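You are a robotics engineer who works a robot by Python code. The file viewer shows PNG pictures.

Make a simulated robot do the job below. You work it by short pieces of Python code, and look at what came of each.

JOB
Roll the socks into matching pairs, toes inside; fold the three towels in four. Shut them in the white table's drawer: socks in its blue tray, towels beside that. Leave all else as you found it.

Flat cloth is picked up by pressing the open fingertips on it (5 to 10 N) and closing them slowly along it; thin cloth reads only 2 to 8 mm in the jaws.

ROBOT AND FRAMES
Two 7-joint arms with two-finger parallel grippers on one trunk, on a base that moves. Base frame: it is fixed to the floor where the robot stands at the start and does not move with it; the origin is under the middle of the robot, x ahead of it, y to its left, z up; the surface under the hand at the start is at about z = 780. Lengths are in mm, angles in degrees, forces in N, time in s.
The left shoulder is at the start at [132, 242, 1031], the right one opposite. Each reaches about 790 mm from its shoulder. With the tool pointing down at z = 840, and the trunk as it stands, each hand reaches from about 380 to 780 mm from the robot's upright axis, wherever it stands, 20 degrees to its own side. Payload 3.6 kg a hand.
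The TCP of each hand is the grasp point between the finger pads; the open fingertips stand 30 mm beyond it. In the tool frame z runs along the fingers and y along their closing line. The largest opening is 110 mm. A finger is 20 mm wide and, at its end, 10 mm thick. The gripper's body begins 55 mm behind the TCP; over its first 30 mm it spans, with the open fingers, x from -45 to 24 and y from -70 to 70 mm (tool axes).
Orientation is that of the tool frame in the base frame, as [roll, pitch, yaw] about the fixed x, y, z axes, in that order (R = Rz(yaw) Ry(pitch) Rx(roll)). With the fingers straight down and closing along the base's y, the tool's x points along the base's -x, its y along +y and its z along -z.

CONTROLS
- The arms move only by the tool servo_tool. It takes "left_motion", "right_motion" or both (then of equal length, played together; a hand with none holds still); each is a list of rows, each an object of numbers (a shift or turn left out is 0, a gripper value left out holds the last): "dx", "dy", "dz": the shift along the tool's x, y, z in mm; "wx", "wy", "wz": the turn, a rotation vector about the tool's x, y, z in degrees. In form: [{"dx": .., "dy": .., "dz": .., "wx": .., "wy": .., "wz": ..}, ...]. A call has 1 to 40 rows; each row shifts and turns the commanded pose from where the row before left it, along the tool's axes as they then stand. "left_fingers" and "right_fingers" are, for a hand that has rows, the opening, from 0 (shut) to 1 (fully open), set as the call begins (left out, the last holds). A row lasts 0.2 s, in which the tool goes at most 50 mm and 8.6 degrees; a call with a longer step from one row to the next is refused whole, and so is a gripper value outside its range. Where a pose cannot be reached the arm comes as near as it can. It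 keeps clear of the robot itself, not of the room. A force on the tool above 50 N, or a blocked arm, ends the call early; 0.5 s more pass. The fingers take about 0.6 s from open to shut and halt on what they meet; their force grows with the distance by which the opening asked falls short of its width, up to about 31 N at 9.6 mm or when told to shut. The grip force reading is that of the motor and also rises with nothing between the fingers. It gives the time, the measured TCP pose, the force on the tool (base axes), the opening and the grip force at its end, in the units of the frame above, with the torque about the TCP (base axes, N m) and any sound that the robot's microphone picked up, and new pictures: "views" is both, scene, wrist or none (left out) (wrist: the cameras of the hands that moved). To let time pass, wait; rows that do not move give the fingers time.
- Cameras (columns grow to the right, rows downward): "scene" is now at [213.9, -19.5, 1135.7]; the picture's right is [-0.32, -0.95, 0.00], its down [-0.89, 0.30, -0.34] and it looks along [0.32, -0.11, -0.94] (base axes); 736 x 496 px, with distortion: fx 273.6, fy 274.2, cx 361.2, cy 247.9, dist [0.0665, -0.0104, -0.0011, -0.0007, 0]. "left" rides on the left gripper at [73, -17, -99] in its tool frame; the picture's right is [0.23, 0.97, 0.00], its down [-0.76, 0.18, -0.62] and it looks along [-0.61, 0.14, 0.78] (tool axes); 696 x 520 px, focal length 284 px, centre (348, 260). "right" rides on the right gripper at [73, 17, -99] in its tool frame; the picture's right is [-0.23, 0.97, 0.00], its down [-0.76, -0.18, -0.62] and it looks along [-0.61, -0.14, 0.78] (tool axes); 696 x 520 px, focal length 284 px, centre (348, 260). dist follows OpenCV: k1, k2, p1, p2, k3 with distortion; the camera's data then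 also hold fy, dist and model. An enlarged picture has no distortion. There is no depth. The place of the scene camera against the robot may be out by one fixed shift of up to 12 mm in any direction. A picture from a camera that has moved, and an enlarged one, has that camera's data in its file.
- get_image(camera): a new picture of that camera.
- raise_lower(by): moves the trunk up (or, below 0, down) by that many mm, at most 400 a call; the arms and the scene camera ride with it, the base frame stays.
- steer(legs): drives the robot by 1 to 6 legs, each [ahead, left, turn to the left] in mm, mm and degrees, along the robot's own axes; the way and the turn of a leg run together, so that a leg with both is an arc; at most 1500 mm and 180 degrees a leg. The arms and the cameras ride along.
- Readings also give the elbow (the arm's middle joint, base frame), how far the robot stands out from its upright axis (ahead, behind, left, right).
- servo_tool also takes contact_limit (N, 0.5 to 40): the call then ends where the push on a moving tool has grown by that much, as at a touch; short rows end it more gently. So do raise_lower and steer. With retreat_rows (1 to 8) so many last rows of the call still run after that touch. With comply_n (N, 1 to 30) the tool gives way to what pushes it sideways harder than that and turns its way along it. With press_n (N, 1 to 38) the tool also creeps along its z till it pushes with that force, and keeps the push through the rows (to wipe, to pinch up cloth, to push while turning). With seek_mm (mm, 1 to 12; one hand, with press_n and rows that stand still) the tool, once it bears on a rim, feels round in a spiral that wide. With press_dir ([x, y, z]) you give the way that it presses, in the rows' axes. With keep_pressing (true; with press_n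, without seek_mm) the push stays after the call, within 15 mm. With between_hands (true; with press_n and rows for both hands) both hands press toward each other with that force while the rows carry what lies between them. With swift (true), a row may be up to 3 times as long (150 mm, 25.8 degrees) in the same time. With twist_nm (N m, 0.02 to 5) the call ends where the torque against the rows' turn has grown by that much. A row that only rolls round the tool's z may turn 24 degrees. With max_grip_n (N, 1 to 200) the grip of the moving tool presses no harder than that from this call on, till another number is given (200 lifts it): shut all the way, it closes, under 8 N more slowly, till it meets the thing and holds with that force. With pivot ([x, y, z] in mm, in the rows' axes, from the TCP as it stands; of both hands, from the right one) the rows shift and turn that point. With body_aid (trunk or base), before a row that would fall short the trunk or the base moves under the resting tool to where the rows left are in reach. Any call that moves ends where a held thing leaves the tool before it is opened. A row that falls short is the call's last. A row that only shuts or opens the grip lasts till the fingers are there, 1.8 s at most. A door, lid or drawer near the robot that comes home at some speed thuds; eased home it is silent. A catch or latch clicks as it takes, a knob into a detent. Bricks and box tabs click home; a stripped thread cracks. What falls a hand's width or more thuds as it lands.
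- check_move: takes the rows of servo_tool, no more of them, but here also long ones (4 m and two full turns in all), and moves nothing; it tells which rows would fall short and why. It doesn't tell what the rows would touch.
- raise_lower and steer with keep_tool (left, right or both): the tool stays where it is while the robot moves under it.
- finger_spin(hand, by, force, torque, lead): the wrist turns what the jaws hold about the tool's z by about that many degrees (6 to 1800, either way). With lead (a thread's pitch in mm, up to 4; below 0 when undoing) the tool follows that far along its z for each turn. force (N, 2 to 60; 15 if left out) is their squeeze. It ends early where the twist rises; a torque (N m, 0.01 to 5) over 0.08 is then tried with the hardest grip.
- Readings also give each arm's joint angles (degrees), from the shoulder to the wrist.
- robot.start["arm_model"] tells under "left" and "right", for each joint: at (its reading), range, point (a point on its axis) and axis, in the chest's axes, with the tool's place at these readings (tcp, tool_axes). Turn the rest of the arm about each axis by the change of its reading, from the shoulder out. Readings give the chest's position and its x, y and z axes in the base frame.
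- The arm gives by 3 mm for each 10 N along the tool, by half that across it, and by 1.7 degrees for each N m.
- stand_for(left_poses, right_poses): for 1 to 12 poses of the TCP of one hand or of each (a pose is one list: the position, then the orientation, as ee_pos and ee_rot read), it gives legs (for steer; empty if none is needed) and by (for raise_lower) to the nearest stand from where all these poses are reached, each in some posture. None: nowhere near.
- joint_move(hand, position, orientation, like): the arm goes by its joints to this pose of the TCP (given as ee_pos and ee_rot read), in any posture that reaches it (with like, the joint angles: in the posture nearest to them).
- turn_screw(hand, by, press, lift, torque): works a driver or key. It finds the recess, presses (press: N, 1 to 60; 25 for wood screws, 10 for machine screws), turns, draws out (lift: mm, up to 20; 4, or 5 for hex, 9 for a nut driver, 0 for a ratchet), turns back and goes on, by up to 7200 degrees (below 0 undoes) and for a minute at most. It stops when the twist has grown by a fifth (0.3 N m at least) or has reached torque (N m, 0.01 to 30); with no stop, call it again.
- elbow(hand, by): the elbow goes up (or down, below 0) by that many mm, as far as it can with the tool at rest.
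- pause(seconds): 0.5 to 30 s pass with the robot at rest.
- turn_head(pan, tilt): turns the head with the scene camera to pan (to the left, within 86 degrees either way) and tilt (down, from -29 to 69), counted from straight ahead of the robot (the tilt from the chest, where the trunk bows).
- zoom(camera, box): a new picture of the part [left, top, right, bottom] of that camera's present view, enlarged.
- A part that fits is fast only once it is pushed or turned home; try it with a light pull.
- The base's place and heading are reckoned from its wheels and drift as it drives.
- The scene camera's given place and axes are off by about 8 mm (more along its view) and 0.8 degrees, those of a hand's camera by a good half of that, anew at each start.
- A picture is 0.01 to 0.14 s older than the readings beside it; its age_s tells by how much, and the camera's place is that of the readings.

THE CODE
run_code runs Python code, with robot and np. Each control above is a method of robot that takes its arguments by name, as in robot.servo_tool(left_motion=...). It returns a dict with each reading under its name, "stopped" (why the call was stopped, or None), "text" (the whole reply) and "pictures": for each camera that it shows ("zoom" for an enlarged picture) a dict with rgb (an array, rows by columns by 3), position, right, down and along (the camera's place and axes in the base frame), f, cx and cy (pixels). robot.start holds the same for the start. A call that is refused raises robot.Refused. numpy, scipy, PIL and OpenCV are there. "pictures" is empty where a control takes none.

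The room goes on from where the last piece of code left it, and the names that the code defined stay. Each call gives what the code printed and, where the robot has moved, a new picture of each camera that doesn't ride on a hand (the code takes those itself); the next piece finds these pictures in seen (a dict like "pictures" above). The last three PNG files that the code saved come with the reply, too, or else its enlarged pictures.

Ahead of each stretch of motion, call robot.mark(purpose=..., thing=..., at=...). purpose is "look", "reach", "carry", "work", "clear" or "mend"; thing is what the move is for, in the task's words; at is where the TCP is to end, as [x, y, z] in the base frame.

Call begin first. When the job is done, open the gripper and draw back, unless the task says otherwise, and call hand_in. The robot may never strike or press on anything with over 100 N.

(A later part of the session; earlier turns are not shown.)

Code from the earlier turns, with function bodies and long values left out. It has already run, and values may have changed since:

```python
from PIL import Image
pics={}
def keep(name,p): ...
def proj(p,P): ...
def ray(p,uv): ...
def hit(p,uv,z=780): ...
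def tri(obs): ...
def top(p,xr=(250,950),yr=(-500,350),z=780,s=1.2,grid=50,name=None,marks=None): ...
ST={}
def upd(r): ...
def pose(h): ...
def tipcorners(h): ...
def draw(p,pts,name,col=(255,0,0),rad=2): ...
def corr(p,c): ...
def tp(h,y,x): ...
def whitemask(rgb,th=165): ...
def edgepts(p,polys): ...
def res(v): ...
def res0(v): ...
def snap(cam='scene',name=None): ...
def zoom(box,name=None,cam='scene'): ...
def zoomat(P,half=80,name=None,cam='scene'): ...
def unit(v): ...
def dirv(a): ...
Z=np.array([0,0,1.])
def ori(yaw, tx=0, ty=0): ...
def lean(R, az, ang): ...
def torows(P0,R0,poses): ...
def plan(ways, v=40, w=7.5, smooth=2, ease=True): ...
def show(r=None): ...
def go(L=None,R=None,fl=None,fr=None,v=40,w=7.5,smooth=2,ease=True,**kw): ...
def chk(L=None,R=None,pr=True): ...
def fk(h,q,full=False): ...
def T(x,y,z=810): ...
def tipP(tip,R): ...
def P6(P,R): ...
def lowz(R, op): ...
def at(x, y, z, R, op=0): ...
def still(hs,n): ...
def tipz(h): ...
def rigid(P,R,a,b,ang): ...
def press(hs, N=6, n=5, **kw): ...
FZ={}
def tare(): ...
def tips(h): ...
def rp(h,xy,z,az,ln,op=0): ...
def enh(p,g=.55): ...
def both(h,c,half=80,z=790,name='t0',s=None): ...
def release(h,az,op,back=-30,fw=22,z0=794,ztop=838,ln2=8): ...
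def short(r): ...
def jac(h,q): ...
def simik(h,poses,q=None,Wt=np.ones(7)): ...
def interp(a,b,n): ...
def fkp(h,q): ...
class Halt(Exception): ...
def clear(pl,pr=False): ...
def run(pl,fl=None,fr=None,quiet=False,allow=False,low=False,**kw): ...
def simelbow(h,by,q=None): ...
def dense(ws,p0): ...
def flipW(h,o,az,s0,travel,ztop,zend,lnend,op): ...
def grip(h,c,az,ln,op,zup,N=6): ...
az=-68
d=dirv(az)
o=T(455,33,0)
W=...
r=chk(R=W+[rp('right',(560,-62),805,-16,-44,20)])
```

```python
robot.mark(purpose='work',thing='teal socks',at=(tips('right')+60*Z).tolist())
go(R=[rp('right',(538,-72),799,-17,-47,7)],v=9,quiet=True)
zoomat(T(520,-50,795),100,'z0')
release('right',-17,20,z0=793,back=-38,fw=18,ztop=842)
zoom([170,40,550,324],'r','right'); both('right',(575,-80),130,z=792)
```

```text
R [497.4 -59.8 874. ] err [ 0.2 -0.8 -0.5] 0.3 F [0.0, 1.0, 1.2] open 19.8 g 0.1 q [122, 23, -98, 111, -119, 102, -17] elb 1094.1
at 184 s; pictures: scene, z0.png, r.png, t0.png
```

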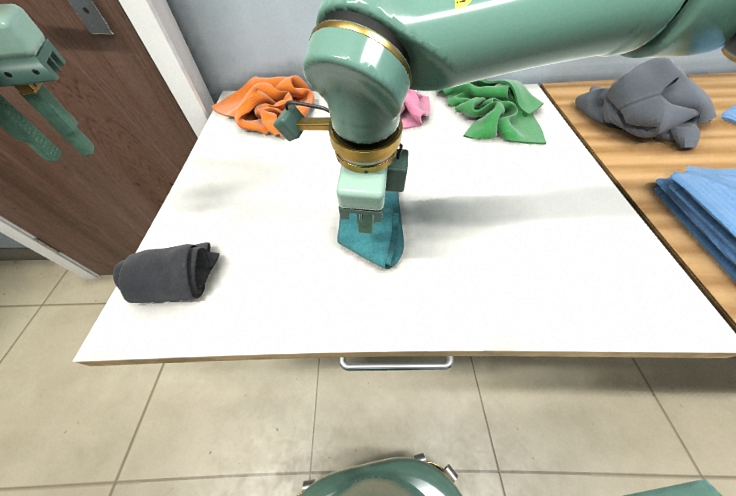

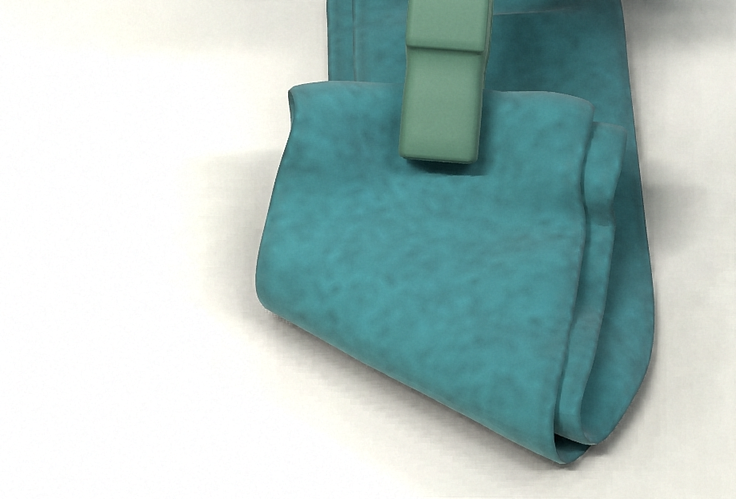

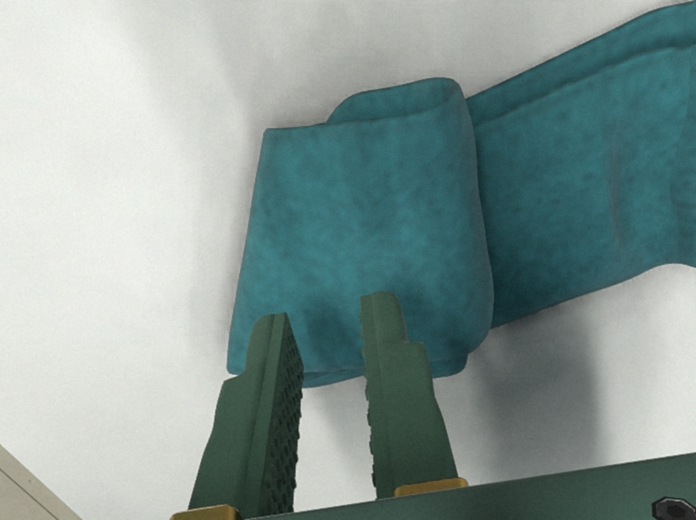

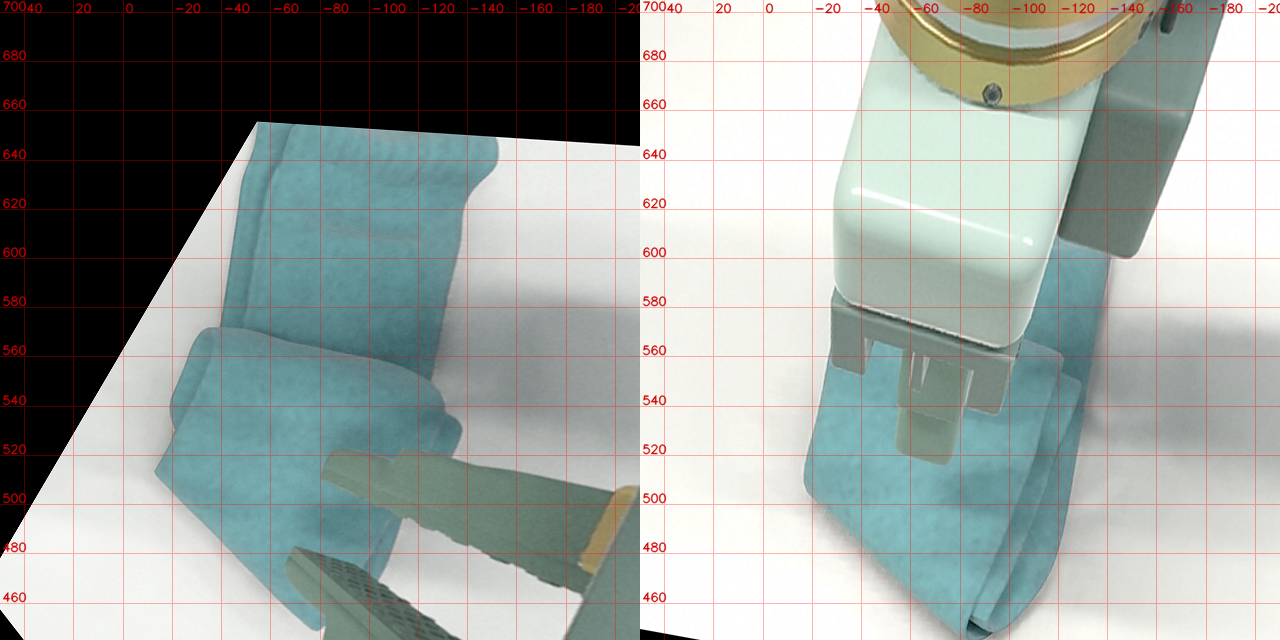

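```python
az=-12; d=dirv(az); lat=dirv(az+90); c=T(488,-63,0)
robot.mark(purpose='work',thing='teal socks',at=(c+[0,0,816]).tolist())
grip('right',c,az,6,66,822)
o=c-48*d
W=[rp('right',c-10*d,798,az,8,12),rp('right',o,803,az,8,12),rp('right',o+12*d,822,az,-6,12),rp('right',o+45*d-2*lat,836,az,-24,12),rp('right',o+84*d-4*lat,822,az,-40,12),rp('right',o+108*d-6*lat,798,az,-47,12)]
r=chk(R=W+[rp('right',o+130*d-6*lat,803,az,-44,22)])
if 'every row' in r['text']:
    robot.mark(purpose='work',thing='teal socks',at=W[-1][0].tolist())
    go(R=W,v=14,w=7,max_grip_n=20)
zoom([170,40,550,324],'r','right'); zoomat(T(530,-75,795),100,'z1')
```

```text
R [484.8 -61.8 820.8] err [ 0.2 -0.3  0.1] 0.4 F [1.0, -0.1, 7.5] open 11.0 g 6.1 q [116, 24, -102, 113, -123, 96, -18] elb 1062.1
every row is in reach
  R [567.8 -85.7 827.8] err [ 0.9  0.2 -2.4] 0.4 F [-0.3, 1.4, 0.6] open 6.6 g 25.2 q [109, 2, -118, 35, -93, 145, -105] elb 1020.0
at 195 s; pictures: scene, r.png, z1.png
```

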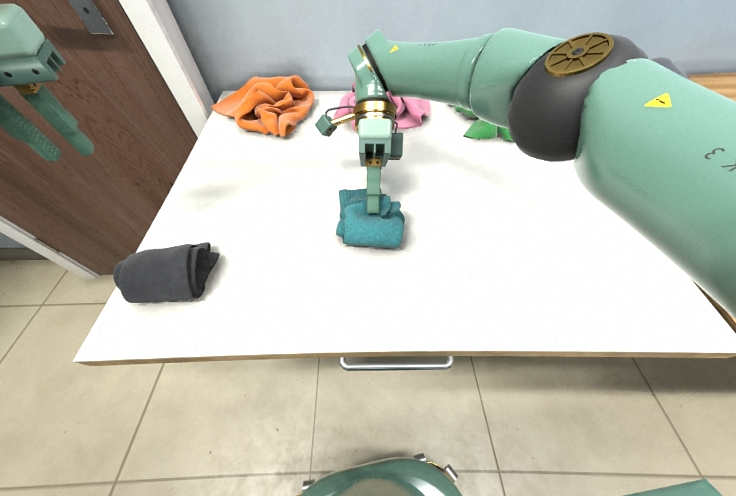

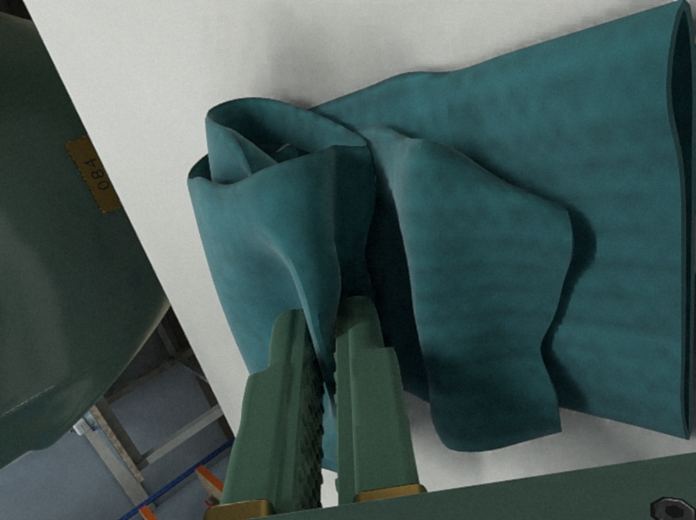

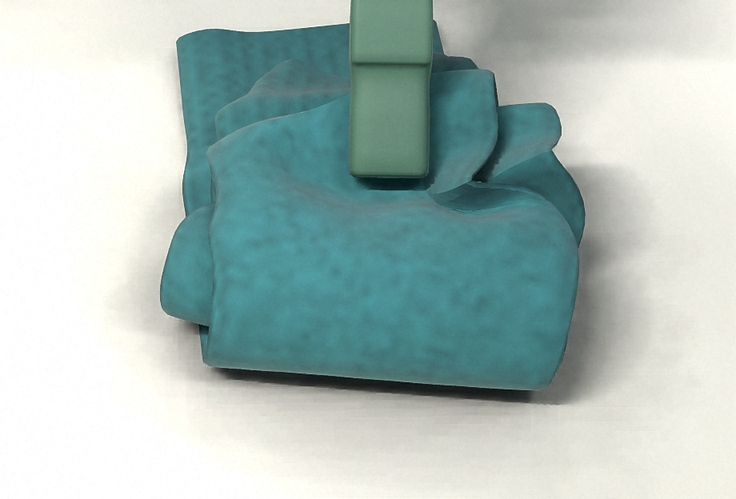

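```python
robot.mark(purpose='work',thing='teal socks',at=(tips('right')+60*Z).tolist())
go(R=[rp('right',o+116*d-2*lat,796,-9,-46,7)],quiet=True)
release('right',-9,22,z0=792,back=-38,fw=16,ztop=850)
zoom([170,40,550,324],'r','right'); both('right',(560,-75),100,z=795)
```

```text
R [512.4 -72.6 882.4] err [ 0.1  0.5 -0.2] 0.1 F [0.5, 0.7, 1.4] open 21.6 g 0.1 q [125, 25, -101, 109, -115, 98, -28] elb 1108.0
at 198 s; pictures: scene, r.png, t0.png
```

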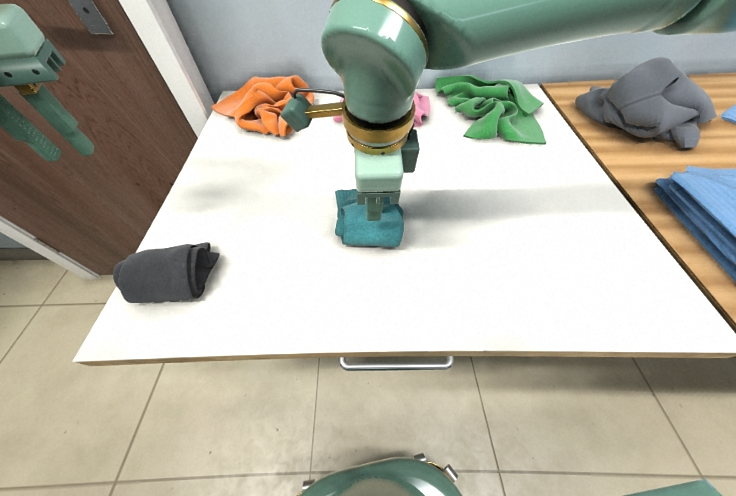

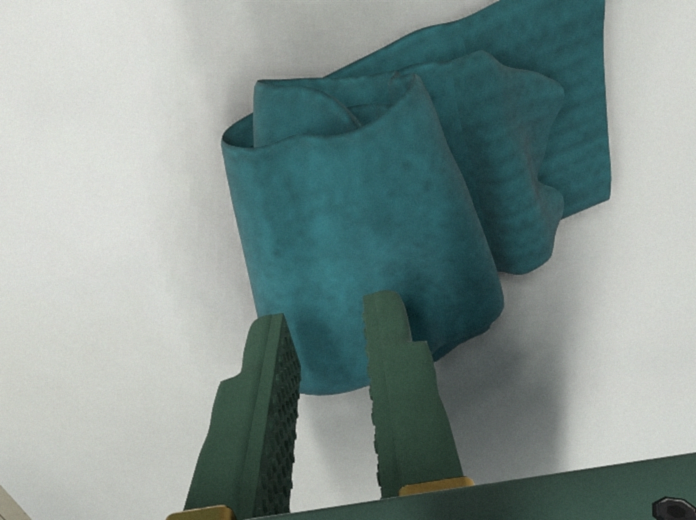

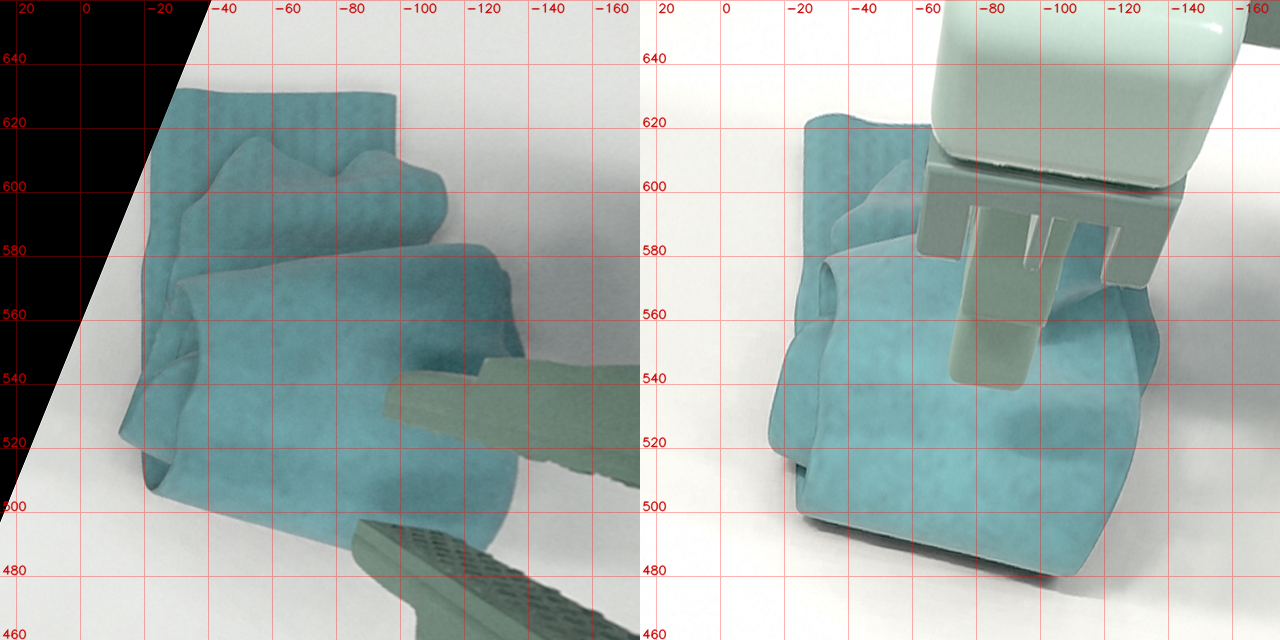

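```python
az=-11; d=dirv(az); c=T(494,-68,0)+17*d
o=T(345,-422,0); az2=-9.5; d=dirv(az2)
W=[rp('right',c+[-6,-5,0],815,az,0,14),rp('right',c+[-40,-90,0],845,az,-25,14),rp('right',o+[60,40,0],848,az2,-52,14),rp('right',o+22*d,838,az2,-56,11),rp('right',o,830,az2,-57,11)]
W2=[rp('right',o+10*d,812,az2,-58,11),rp('right',o+24*d,802,az2,-58,11),rp('right',o+55*d,800,az2,-52,24)]
G=[rp('right',c,786,az,9,46)]
r=chk(R=G+W+W2); clear({'right':dense(G+W+W2,pose('right'))},True)
if 'every row' in r['text']:
    robot.mark(purpose='work',thing='teal socks',at=G[0][0].tolist())
    grip('right',c,az,9,46,826)
    robot.mark(purpose='carry',thing='teal socks',at=W[-1][0].tolist())
    go(R=W,v=[14,25,30,16,12],w=7,max_grip_n=20)
    zoom([170,40,550,324],'r','right'); zoomat(T(340,-420,810),100,'z1')
```

```text
every row is in reach
  sim right elbow min 1072 wrist min 932 err 0.0 q [129, 58, -138, 81, -111, 146, -126]
  R [505.9 -70.6 825.4] err [ 0.5 -0.4  2. ] 0.1 F [1.5, 0.9, 8.3] open 21.9 g 4.3 q [119, 24, -105, 112, -122, 93, -19] elb 1076.0
  R [ 369.8 -426.5  858.1] err [-0.  -0.3 -1.2] 0.3 F [0.0, 1.3, -0.1] open 10.4 g 17.2 q [140, 64, -147, 94, -111, 149, -123] elb 1089.7
at 209 s; pictures: scene, r.png, z1.png
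```

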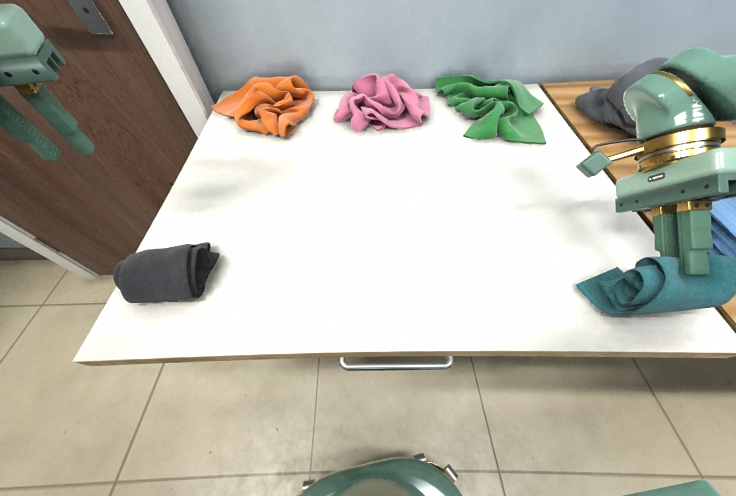

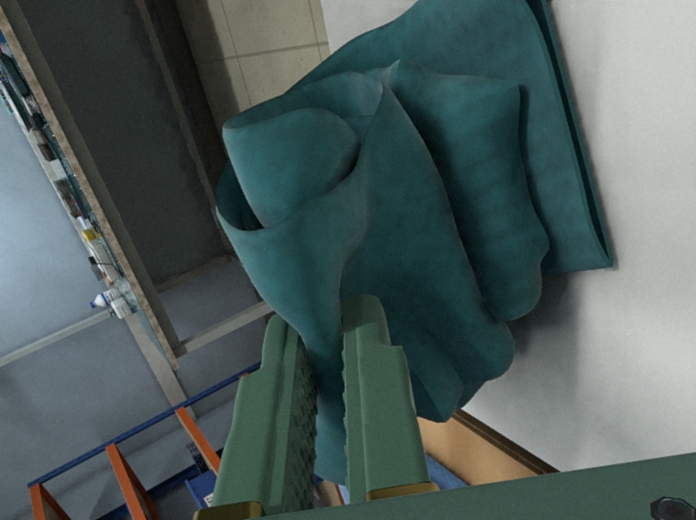

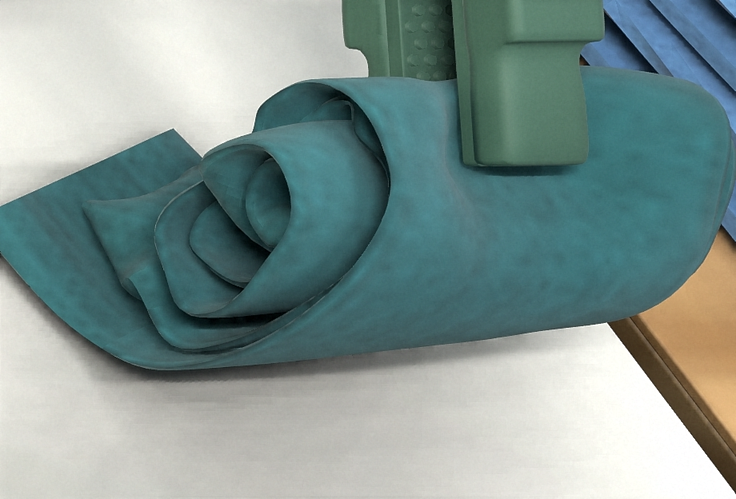

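```python
print(hit(pics['z1'],[(175,130),(0,207),(0,255),(150,368)],784).round(0), hit(pics['r'],[(612,266),(547,0)],784).round(0), tips('right'))
```

```text
[[ 392. -419.  784.]
 [ 378. -354.  784.]
 [ 365. -344.  784.]
 [ 327. -363.  784.]] [[ 391. -422.  784.]
 [ 380. -362.  784.]] [ 344.89623228 -422.36121877  841.89281507]
at 209 s; pictures: none, as the robot has not moved
```

```python
W=[rp('right',(360,-411),813,-4,-58,11),rp('right',(378,-402),802,0,-58,11)]
r=chk(R=W+[rp('right',(410,-402),800,0,-52,24)])
if 'every row' in r['text']:
    robot.mark(purpose='work',thing='teal socks',at=W[-1][0].tolist())
    go(R=W,v=8,w=5)
    zoom([170,40,550,324],'r','right'); zoomat(T(360,-400,805),100,'z1')
```

```text
every row is in reach
  R [ 402.5 -402.1  831.3] err [-0.9 -0.1  0.3] 0.2 F [-0.7, 1.0, 0.0] open 10.4 g 17.5 q [130, 53, -142, 89, -108, 144, -125] elb 1082.8
at 211 s; pictures: scene, r.png, z1.png
```

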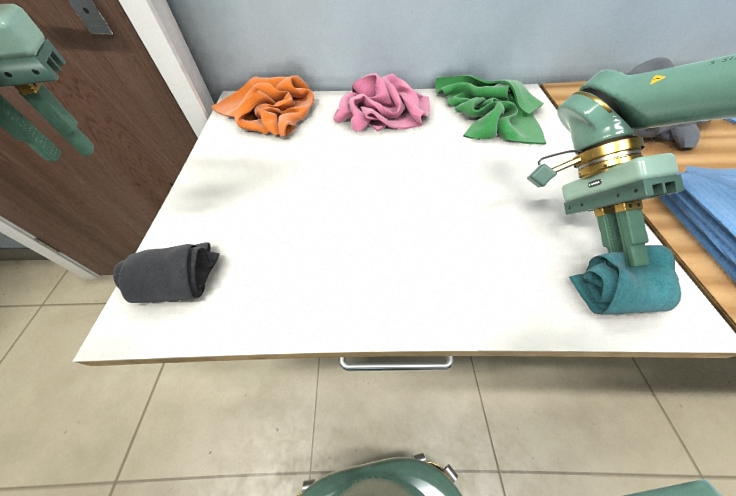

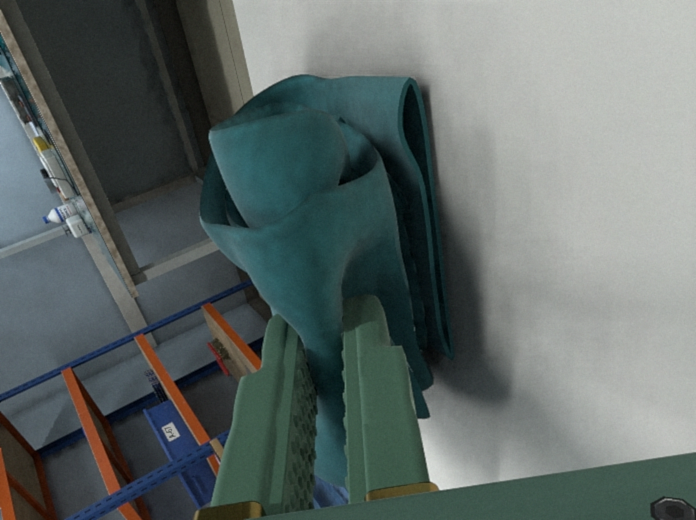

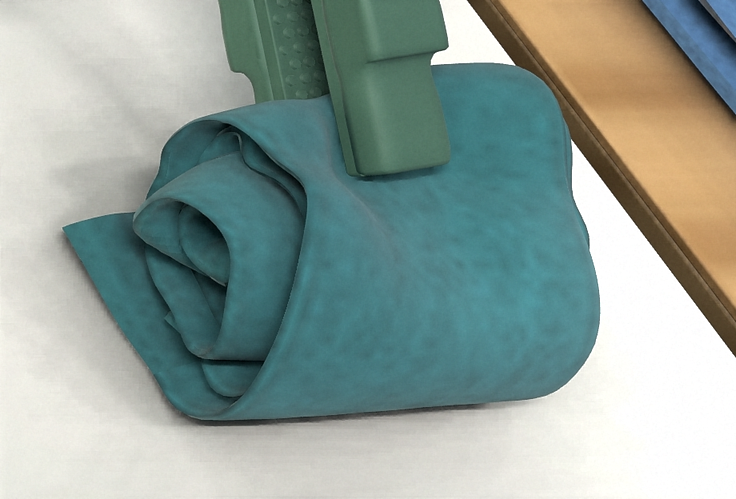

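```python
o=T(378,-402,0); az=0; d=dirv(az)
robot.mark(purpose='work',thing='teal socks',at=(o+[32,0,831]).tolist())
go(R=[rp('right',o+7*d,800,az,-58,11)],quiet=True)
W=[rp('right',o+12*d,796,az,-57,24),rp('right',o+38*d,800,az,-52,24),rp('right',o+50*d,855,az,-30,24),(T(560,-400,960),ori(-130))]
robot.mark(purpose='clear',thing='teal socks',at=W[-1][0].tolist())
go(R=W,fr=24,v=[3,9,20,35],w=8)
zoomat(T(360,-400,805),100,'z1'); snap('right','r'); snap('left','l')
```

```text
R [ 559.4 -400.9  960.5] err [-0.6 -0.9  0.5] 0.3 F [0.2, 1.2, 1.1] open 24.3 g 0.1 q [140, 61, -112, 88, -115, 118, -64] elb 1112.9
at 216 s; pictures: scene, z1.png, r.png, l.png
```

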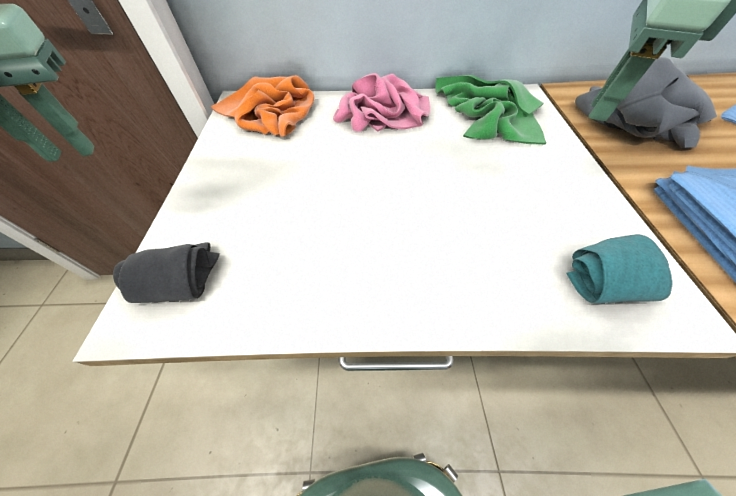

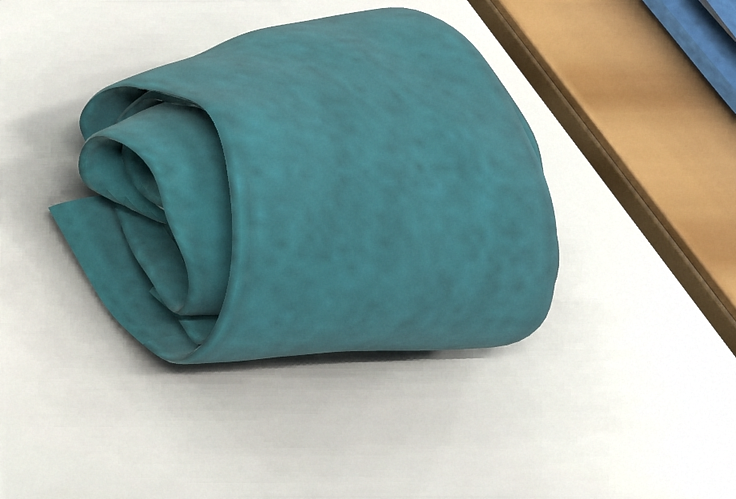

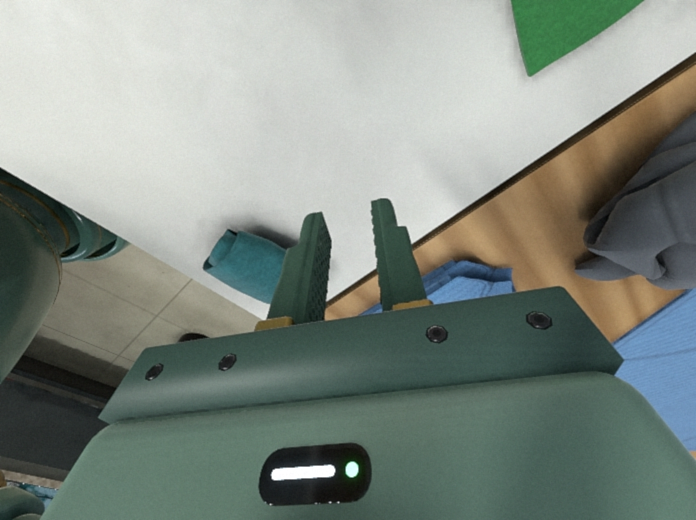

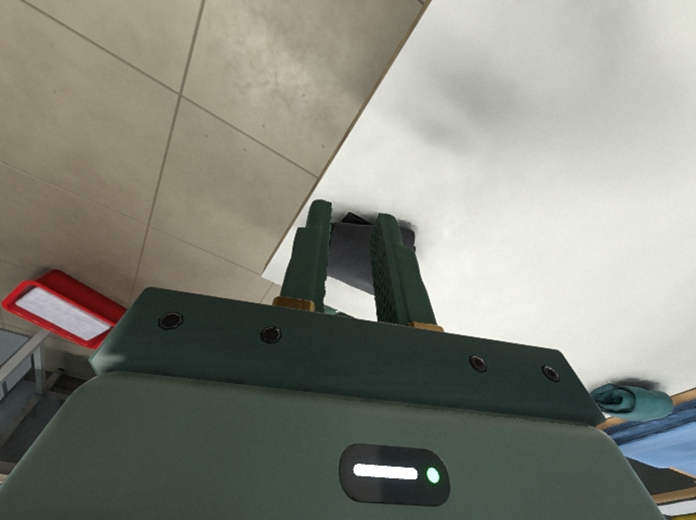

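```python
pics['orangeA']=zoom([205,60,325,141]); pics['pinkA']=zoom([322,58,442,139]); pics['greenA']=zoom([428,64,552,148])
S=snap(); zz=zoom([40,280,200,388]); 
cs=hit(S,[(74,361),(700,352.5),(222,91.5),(539,84),(714,310)],782); print(cs.round(0))
TA=np.degrees(np.arctan2(*(cs[0]-cs[1])[[1,0]]))-90; print(TA)
eu,ev=dirv(TA),dirv(TA+90)
wid=(cs[0]-cs[4])@ev; O=cs[0]-ev*wid/2; O[2]=0; print(wid,O,(cs[2]-O)@eu,(cs[3]-O)@eu,(cs[3]-O)@ev)
def U(u,v,z=0): return O+u*eu+v*ev+z*Z
def uv(P): P=np.asarray(P,float); return np.stack([(P-O)@eu,(P-O)@ev,P[...,2]],-1)
print(uv(T(1,.4,0)))
def topU(p,ur=(-40,720),vr=(-450,450),z=784,s=1.2,grid=50,name=None,marks=None):
    q=dict(p); M=np.array([eu,ev,Z]); q['position']=M@(np.asarray(p['position'])-O)
    for k in('right','down','along'): q[k]=M@np.asarray(p[k])
    return top(q,ur,vr,z,s,grid,name,marks)
tgt=U(-245,-10); print(tgt)
robot.mark(purpose='reach',thing='green towel',at=[600,-550,960])
r=upd(robot.steer(legs=[[float(tgt[0]-1+5),float(tgt[1]+6),float(TA)]])); print(r['stopped'],ST['robot x, y, heading'],uv(T(*ST['robot x, y, heading'][:2])))
r=upd(robot.turn_head(pan=0,tilt=55))
S=snap(); topU(S,name='t0'); show()
```

```text
[[ 393.  322.  782.]
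 [ 270. -430.  782.]
 [1049.  217.  782.]
 [ 919. -594.  782.]
 [ 314. -492.  782.]]
-9.310831964602116
816.04528170758 [327.39034502 -80.26480548   0.        ] 664.1221369007895 666.7511417457365 -411.1849134202478
[-335.14099028   26.7952384     0.        ]
[ 84.00028014 -50.49441221   0.        ]
None [82.7, -52.1, -9.4] [-246.02338047  -11.79480723  810.        ]
L [723.2, 139.5, 960.4] [-179.8, -0.1, 1.0] F [-1.5, 1.7, -5.4] open 23.7 g 0.0 q [137, 44, -112, 84, -106, 111, 11]
R [572.0, -536.4, 960.6] [179.9, -0.2, 41.0] F [0.5, 1.2, 1.5] open 24.3 g 0.0 q [140, 60, -112, 88, -115, 118, -64]
at 219 s; pictures: scene, t0.png
```

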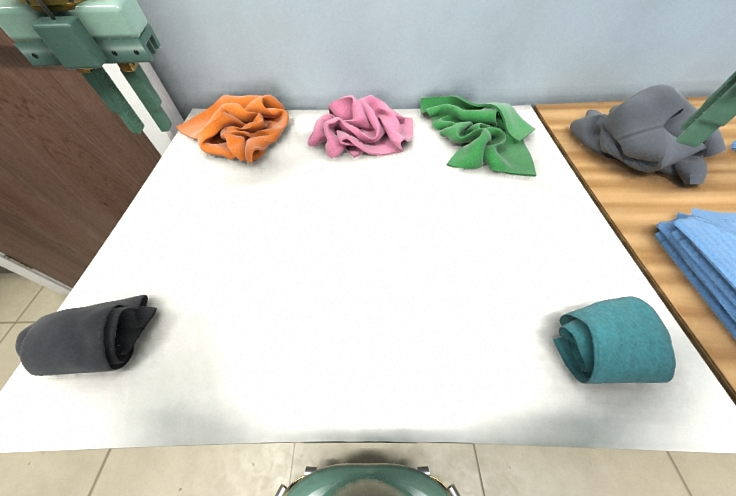

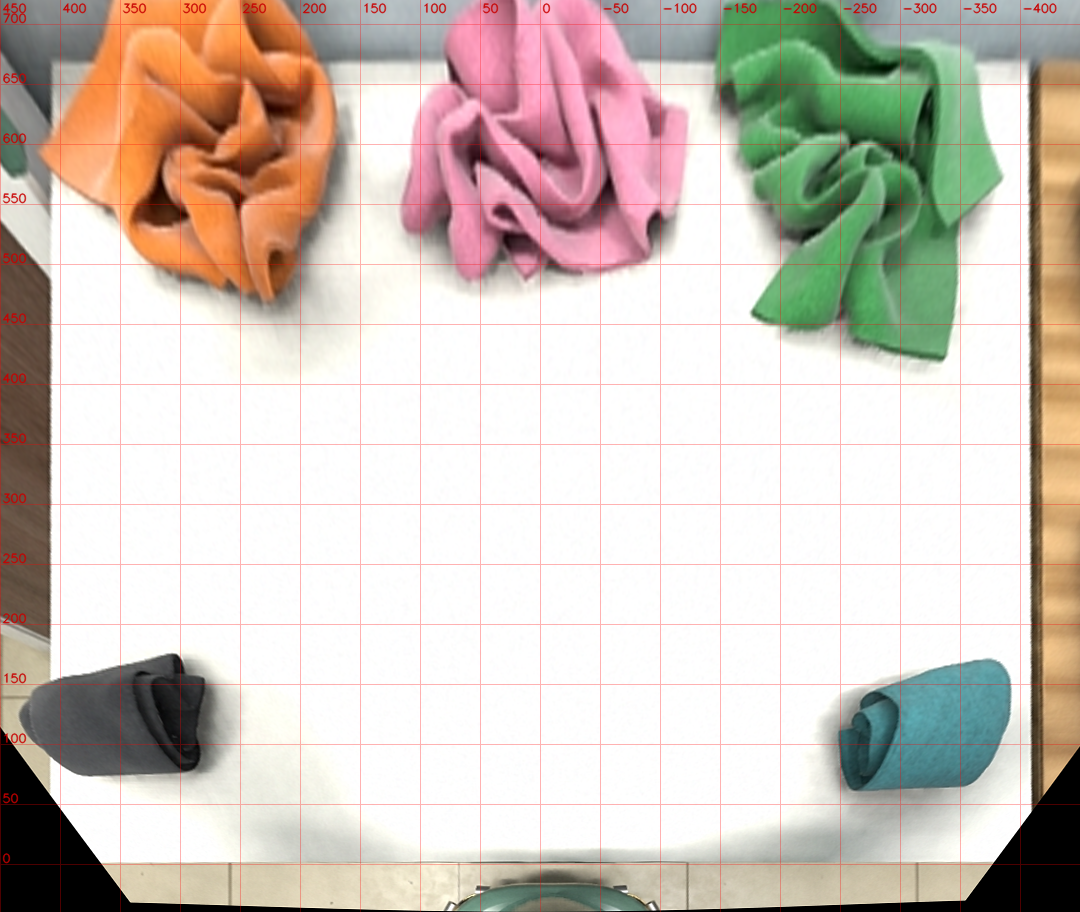

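```python
pics['orangeC']=zoom([172,85,298,170],'z1'); pics['pinkC']=zoom([300,85,423,168],'z2'); pics['greenC']=zoom([412,88,546,180],'z3')
```

```text
at 219 s; pictures: z1.png, z2.png, z3.png
```

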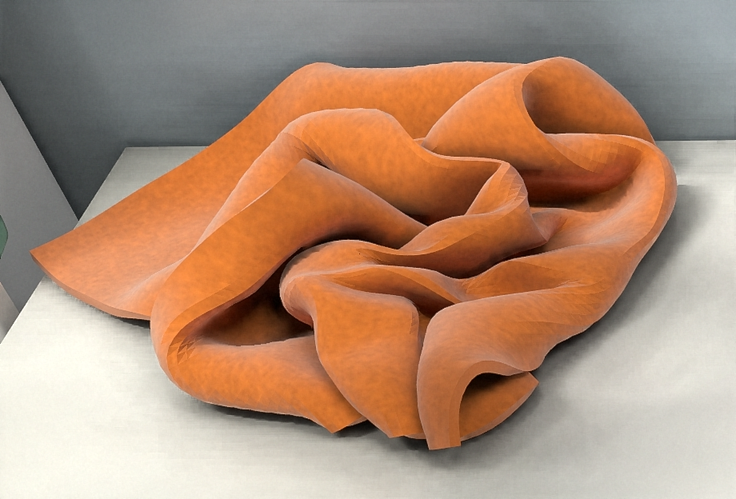

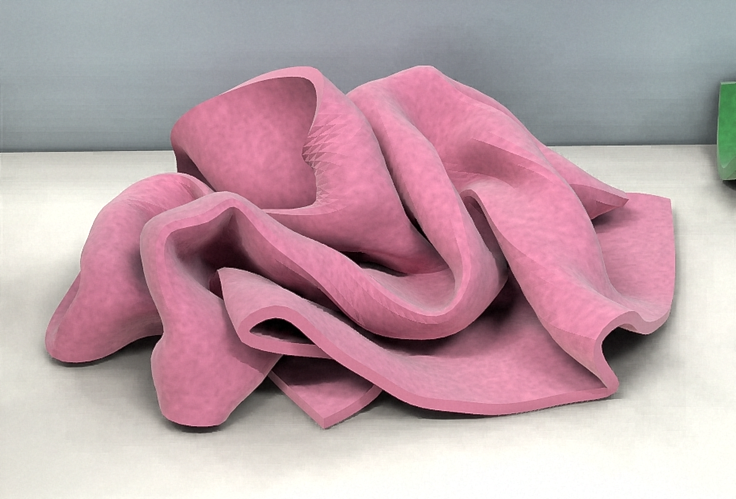

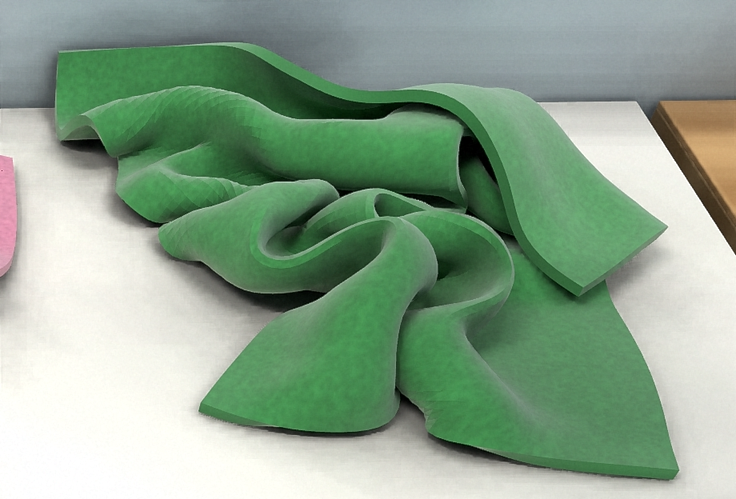

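```python
A,C=pics['greenA'],pics['greenC']
Image.fromarray(np.vstack([A['rgb'],C['rgb']])).save('z1.png')
print(uv(hit(C,[(200,408),(678,475),(390,425),(275,320),(605,290),(430,435)],786)).round(0))
zt=zoom([430,130,546,182]); topU(zt,ur=(390,560),vr=(-370,-140),z=786,s=4,grid=20,name='t0')
```

```text
[[ 456. -175.  786.]
 [ 417. -337.  786.]
 [ 445. -242.  786.]
 [ 508. -213.  786.]
 [ 525. -346.  786.]
 [ 440. -255.  786.]]
at 219 s; pictures: z1.png, t0.png
```

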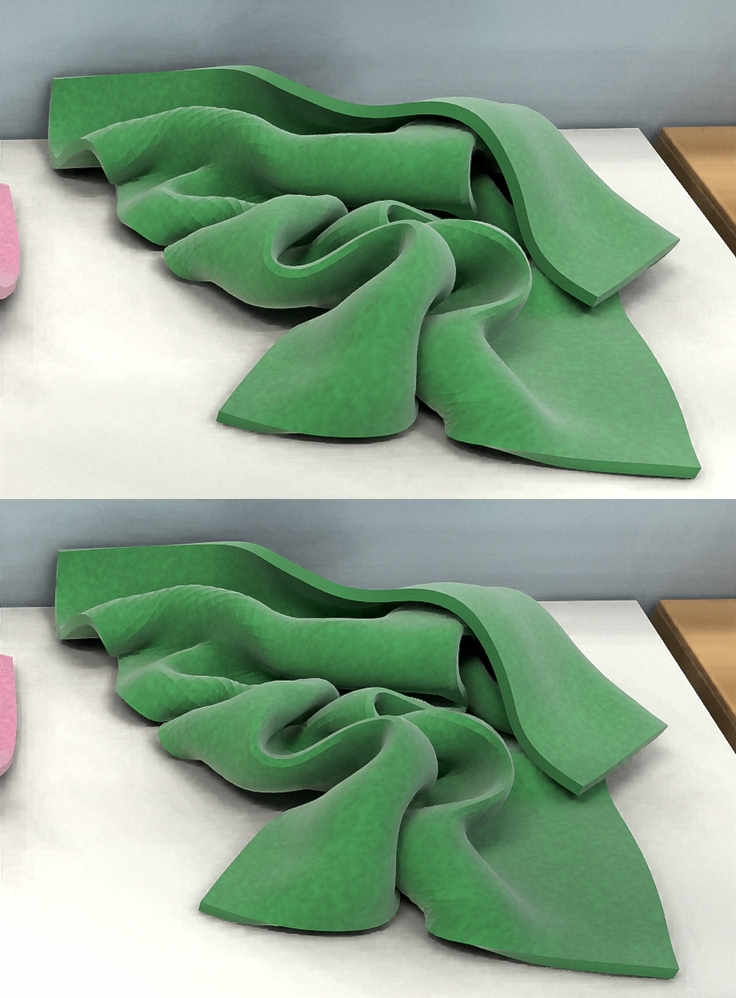

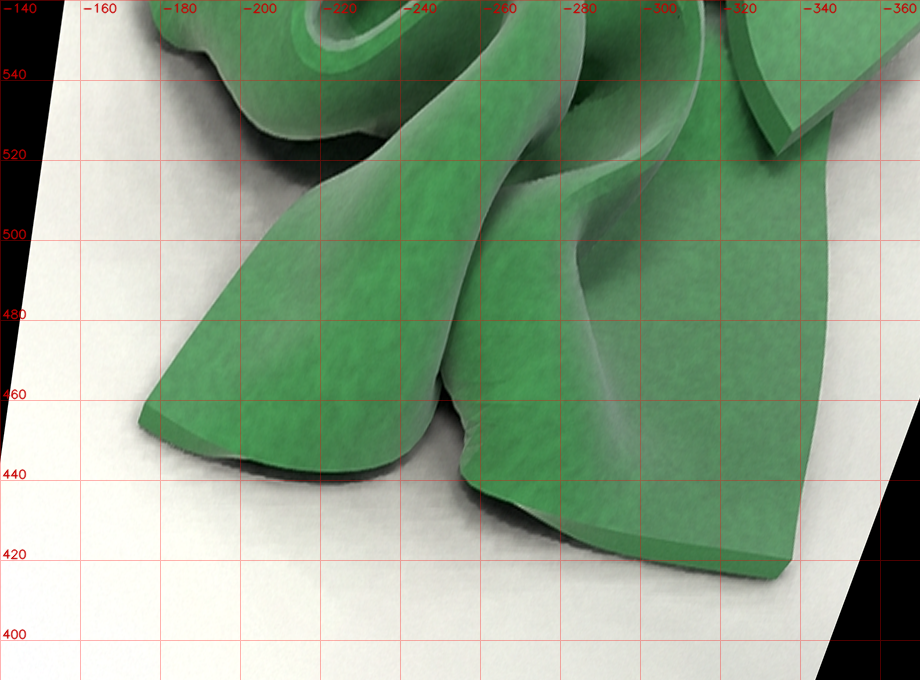

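```python
E=[]
for a,c in[((52,78),(58,52)),((245,68),(243,45)),((340,108),(335,95)),((460,103),(445,92)),((525,235),(515,225)),((592,302),(580,293)),((218,417),(200,408)),((700,473),(678,475))]:
    X,e=tri([(A,a),(C,c)]); E.append(X); print(uv(X).round(0),e)
print(np.linalg.norm(np.diff(E[:6],axis=0),axis=1).sum())
def HR(h,caz,laz=0,ln=0):
    # camera side toward table azimuth caz; fingers leaning toward table azimuth laz by ln degrees
    return lean(ori(caz+TA-180),laz+TA,ln)
def HP(h,u,v,z,caz,laz=0,ln=0,op=0):
    R=HR(h,caz,laz,ln); P=U(u,v); return (at(P[0],P[1],z,R,op),R)
for ln in(25,30,35,40):
    r=chk(L=[HP('left',430,-100,860,-30,-40,ln),HP('left',466,-202,785,-50,-45,ln,40)],R=[HP('right',420,-330,860,40,0,0),HP('right',440,-315,785,40,0,0,40)],pr=False); print(ln,short(r))
```

```text
[ 687. -149.  799.] [array([0.3, 0.6]), array([-0.5, -0.6])]
[ 666. -225.  811.] [array([-0.4, -0.3]), array([0.3, 0.3])]
[ 610. -248.  820.] [array([1.7, 1.3]), array([-1.8, -1.3])]
[ 585. -282.  833.] [array([-1. , -0.6]), array([1. , 0.6])]
[ 547. -311.  800.] [array([2. , 0.8]), array([-2. , -0.8])]
[ 519. -332.  789.] [array([1.9, 0.6]), array([-1.9, -0.6])]
[ 467. -180.  777.] [array([0.2, 0.2]), array([-0.3, -0.2])]
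[ 426. -343.  779.] [array([0.7, 0.2]), array([-0.7, -0.2])]
280.33500892591286
25 left hand would fall short: row 2 (row 2: joint 2 at its end ; short by 44.0 mm and 7.0 degrees; no clear posture reaches the last pose from here; it does with the base 100.0 mm ahead and 0.0 to the l
30 left hand would fall short: row 2 (row 2: joint 2 at its end ; short by 22.0 mm and 3.0 degrees; the last pose is in reach with the trunk moved by -50.0 mm
35 every row is in reach
40 every row is in reach
at 219 s; pictures: scene
```

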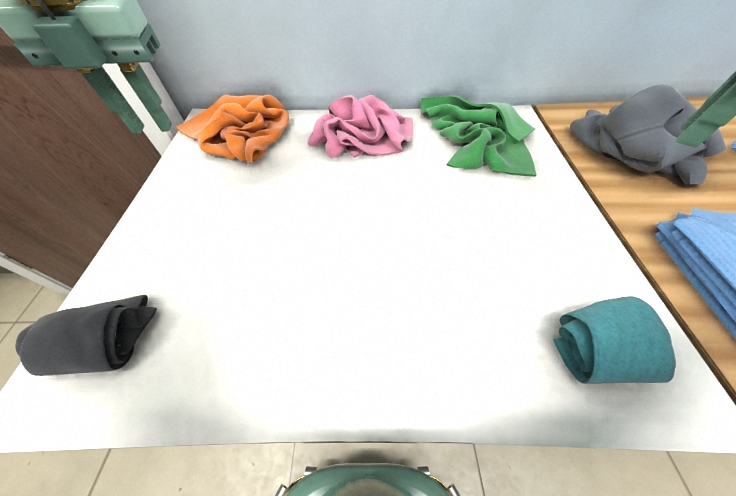

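```python
Lw=[HP('left',410,0,880,-25,-45,22),HP('left',452,-185,835,-52,-52,37,40),HP('left',461,-201,815,-55,-55,38,40)]
Rw=[HP('right',380,-370,880,45,0,0),HP('right',440,-316,830,42,42,5,40),HP('right',442,-314,808,42,42,5,40)]
r=chk(L=Lw+[HP('left',463,-205,783,-55,-55,38,40)],R=Rw+[HP('right',442,-314,783,42,42,5,40)])
if 'every row' in r['text']:
    robot.mark(purpose='reach',thing='green towel',at=Rw[-1][0].tolist())
    go(L=Lw,R=Rw,fl=40,fr=40,v=[45,35,15])
    def wtop(h,c,half=60,z=788,s=None):
        p=zoom([130,20,590,364],None,h); s=s or 300/half
        return topU(p,ur=(c[0]-half,c[0]+half),vr=(c[1]-half,c[1]+half),z=z,s=s,grid=20,marks=uv(tipcorners(h)))
    Image.fromarray(np.hstack([wtop('left',(470,-205)),wtop('right',(442,-314))])).save('t0.png'); snap('left','l'); snap('right','r')
```

```text
every row is in reach
  L [ 741.9 -336.9  844.6] err [ 0.1 -0.3 -0.2] 0.1 F [-0.7, 0.5, -3.9] open 39.7 g 0.0 q [104, -17, -90, 33, -105, 58, -22] elb 1010.1
  R [ 711.1 -462.4  838.2] err [ 0.5  0.7 -0.6] 0.4 F [0.5, 1.1, 1.5] open 40.3 g 0.1 q [114, 37, -102, 62, -109, 96, -47] elb 1051.2
at 223 s; pictures: scene, t0.png, l.png, r.png
```

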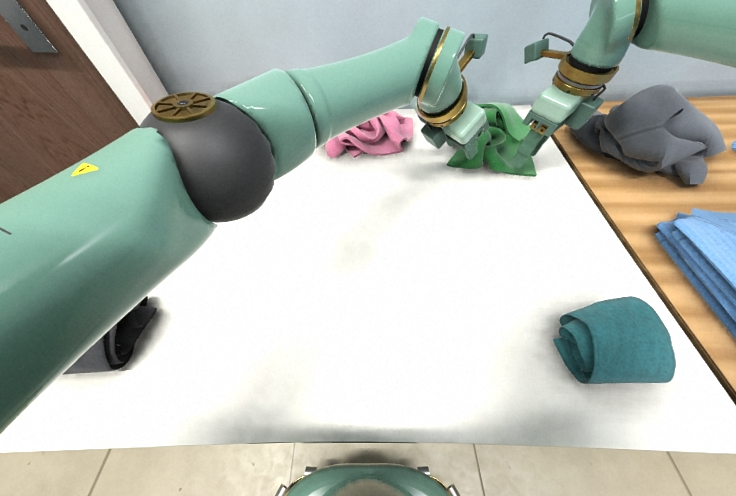

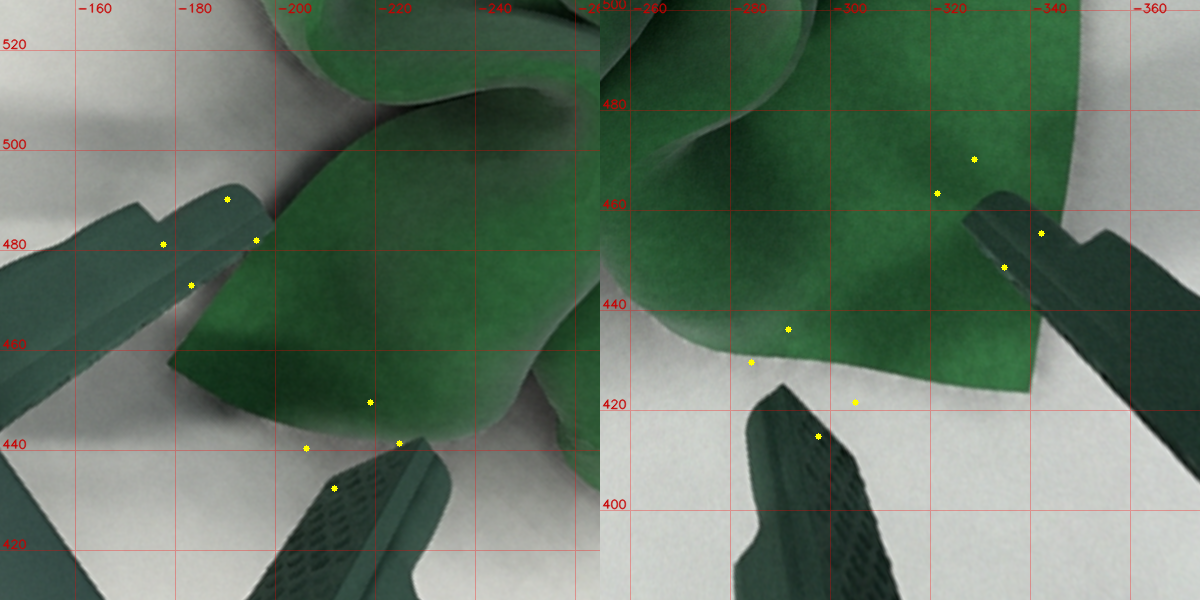

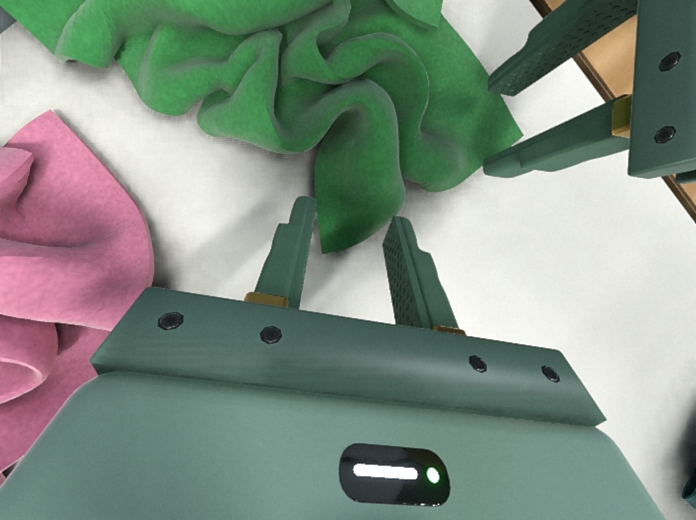

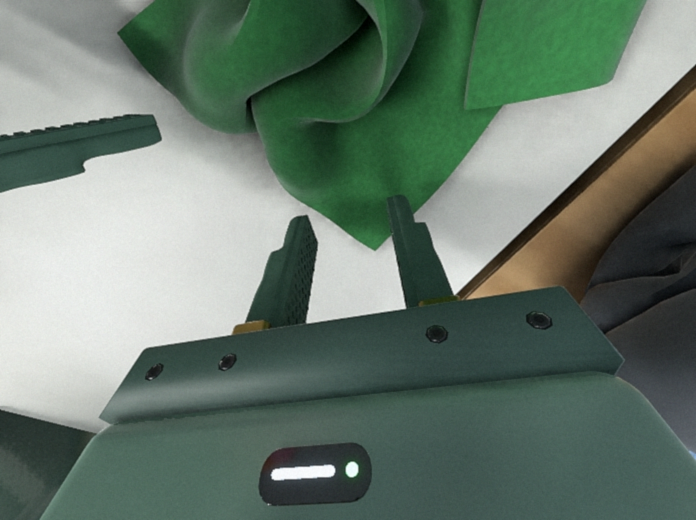

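```python
tare()
Lw=[HP('left',470,-214,790,-62,-62,41,40)]; Rw=[HP('right',450,-318,790,41,41,5,40)]
r=chk(L=Lw+[HP('left',470,-214,780,-62,-62,41,40)],R=Rw*2)
def press2(N=6,n=5,**kw):
    # the two sensors' offsets differ: bring each hand to its own force
    for h in('left','right'): press([h],N,n=n,quiet=True)
if 'every row' in r['text']:
    robot.mark(purpose='reach',thing='green towel',at=Rw[-1][0].tolist())
    go(L=Lw,R=Rw,v=12,quiet=True); tare(); print(FZ)
    run(still(['left','right'],5),press_n=5.5); print(tipz('left'),tipz('right'))
    run(still(['left','right'],2),fl=0,fr=0,press_n=5.5,max_grip_n=7.5)
    zoom([170,40,550,324],'l','left'); zoom([170,40,550,324],'r','right')
```

```text
left hand would fall short: row 1 (row 1: joint 2 at its end (1 is at the shoulder); short by 9.0 mm and 2.0 degrees; the last pose is in reach with the trunk moved by -50.0 mm; with body_aid the robot looks for a place from which the rows are in reach)
at 223 s; pictures: scene
```

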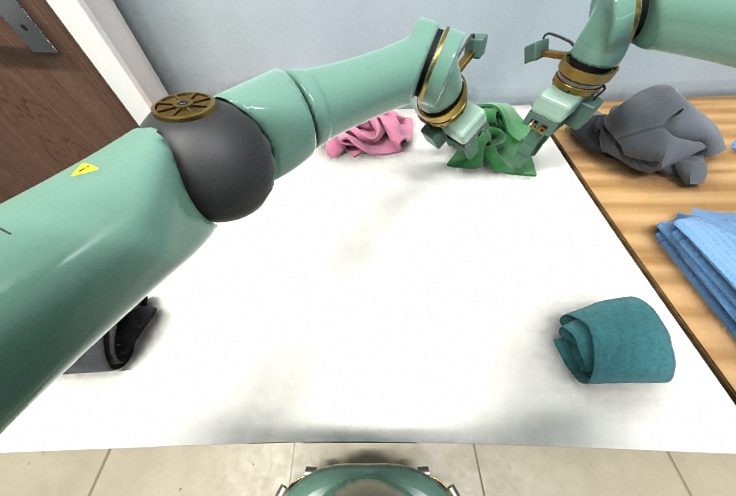

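```python
Lw=[HP('left',471,-213,790,-53,-53,43,40)]
r=chk(L=Lw+[HP('left',476,-220,780,-53,-53,43,40)],R=Rw*2)
if 'every row' in r['text']:
    robot.mark(purpose='reach',thing='green towel',at=Rw[-1][0].tolist())
    go(L=Lw,R=Rw,v=12,quiet=True); tare(); print(FZ)
    run(still(['left','right'],5),press_n=5.5); print(tipz('left'),tipz('right'))
    run(still(['left','right'],2),fl=0,fr=0,press_n=5.5,max_grip_n=7.5)
    zoom([170,40,550,324],'l','left'); zoom([170,40,550,324],'r','right')
```

```text
left hand would fall short: row 2 (row 2: joint 2 at its end (1 is at the shoulder); short by 3.0 mm and 0.0 degrees; the last pose is in reach with the trunk moved by -100.0 mm; with body_aid the robot looks for a place from which the rows are in reach)
at 223 s; pictures: scene
```

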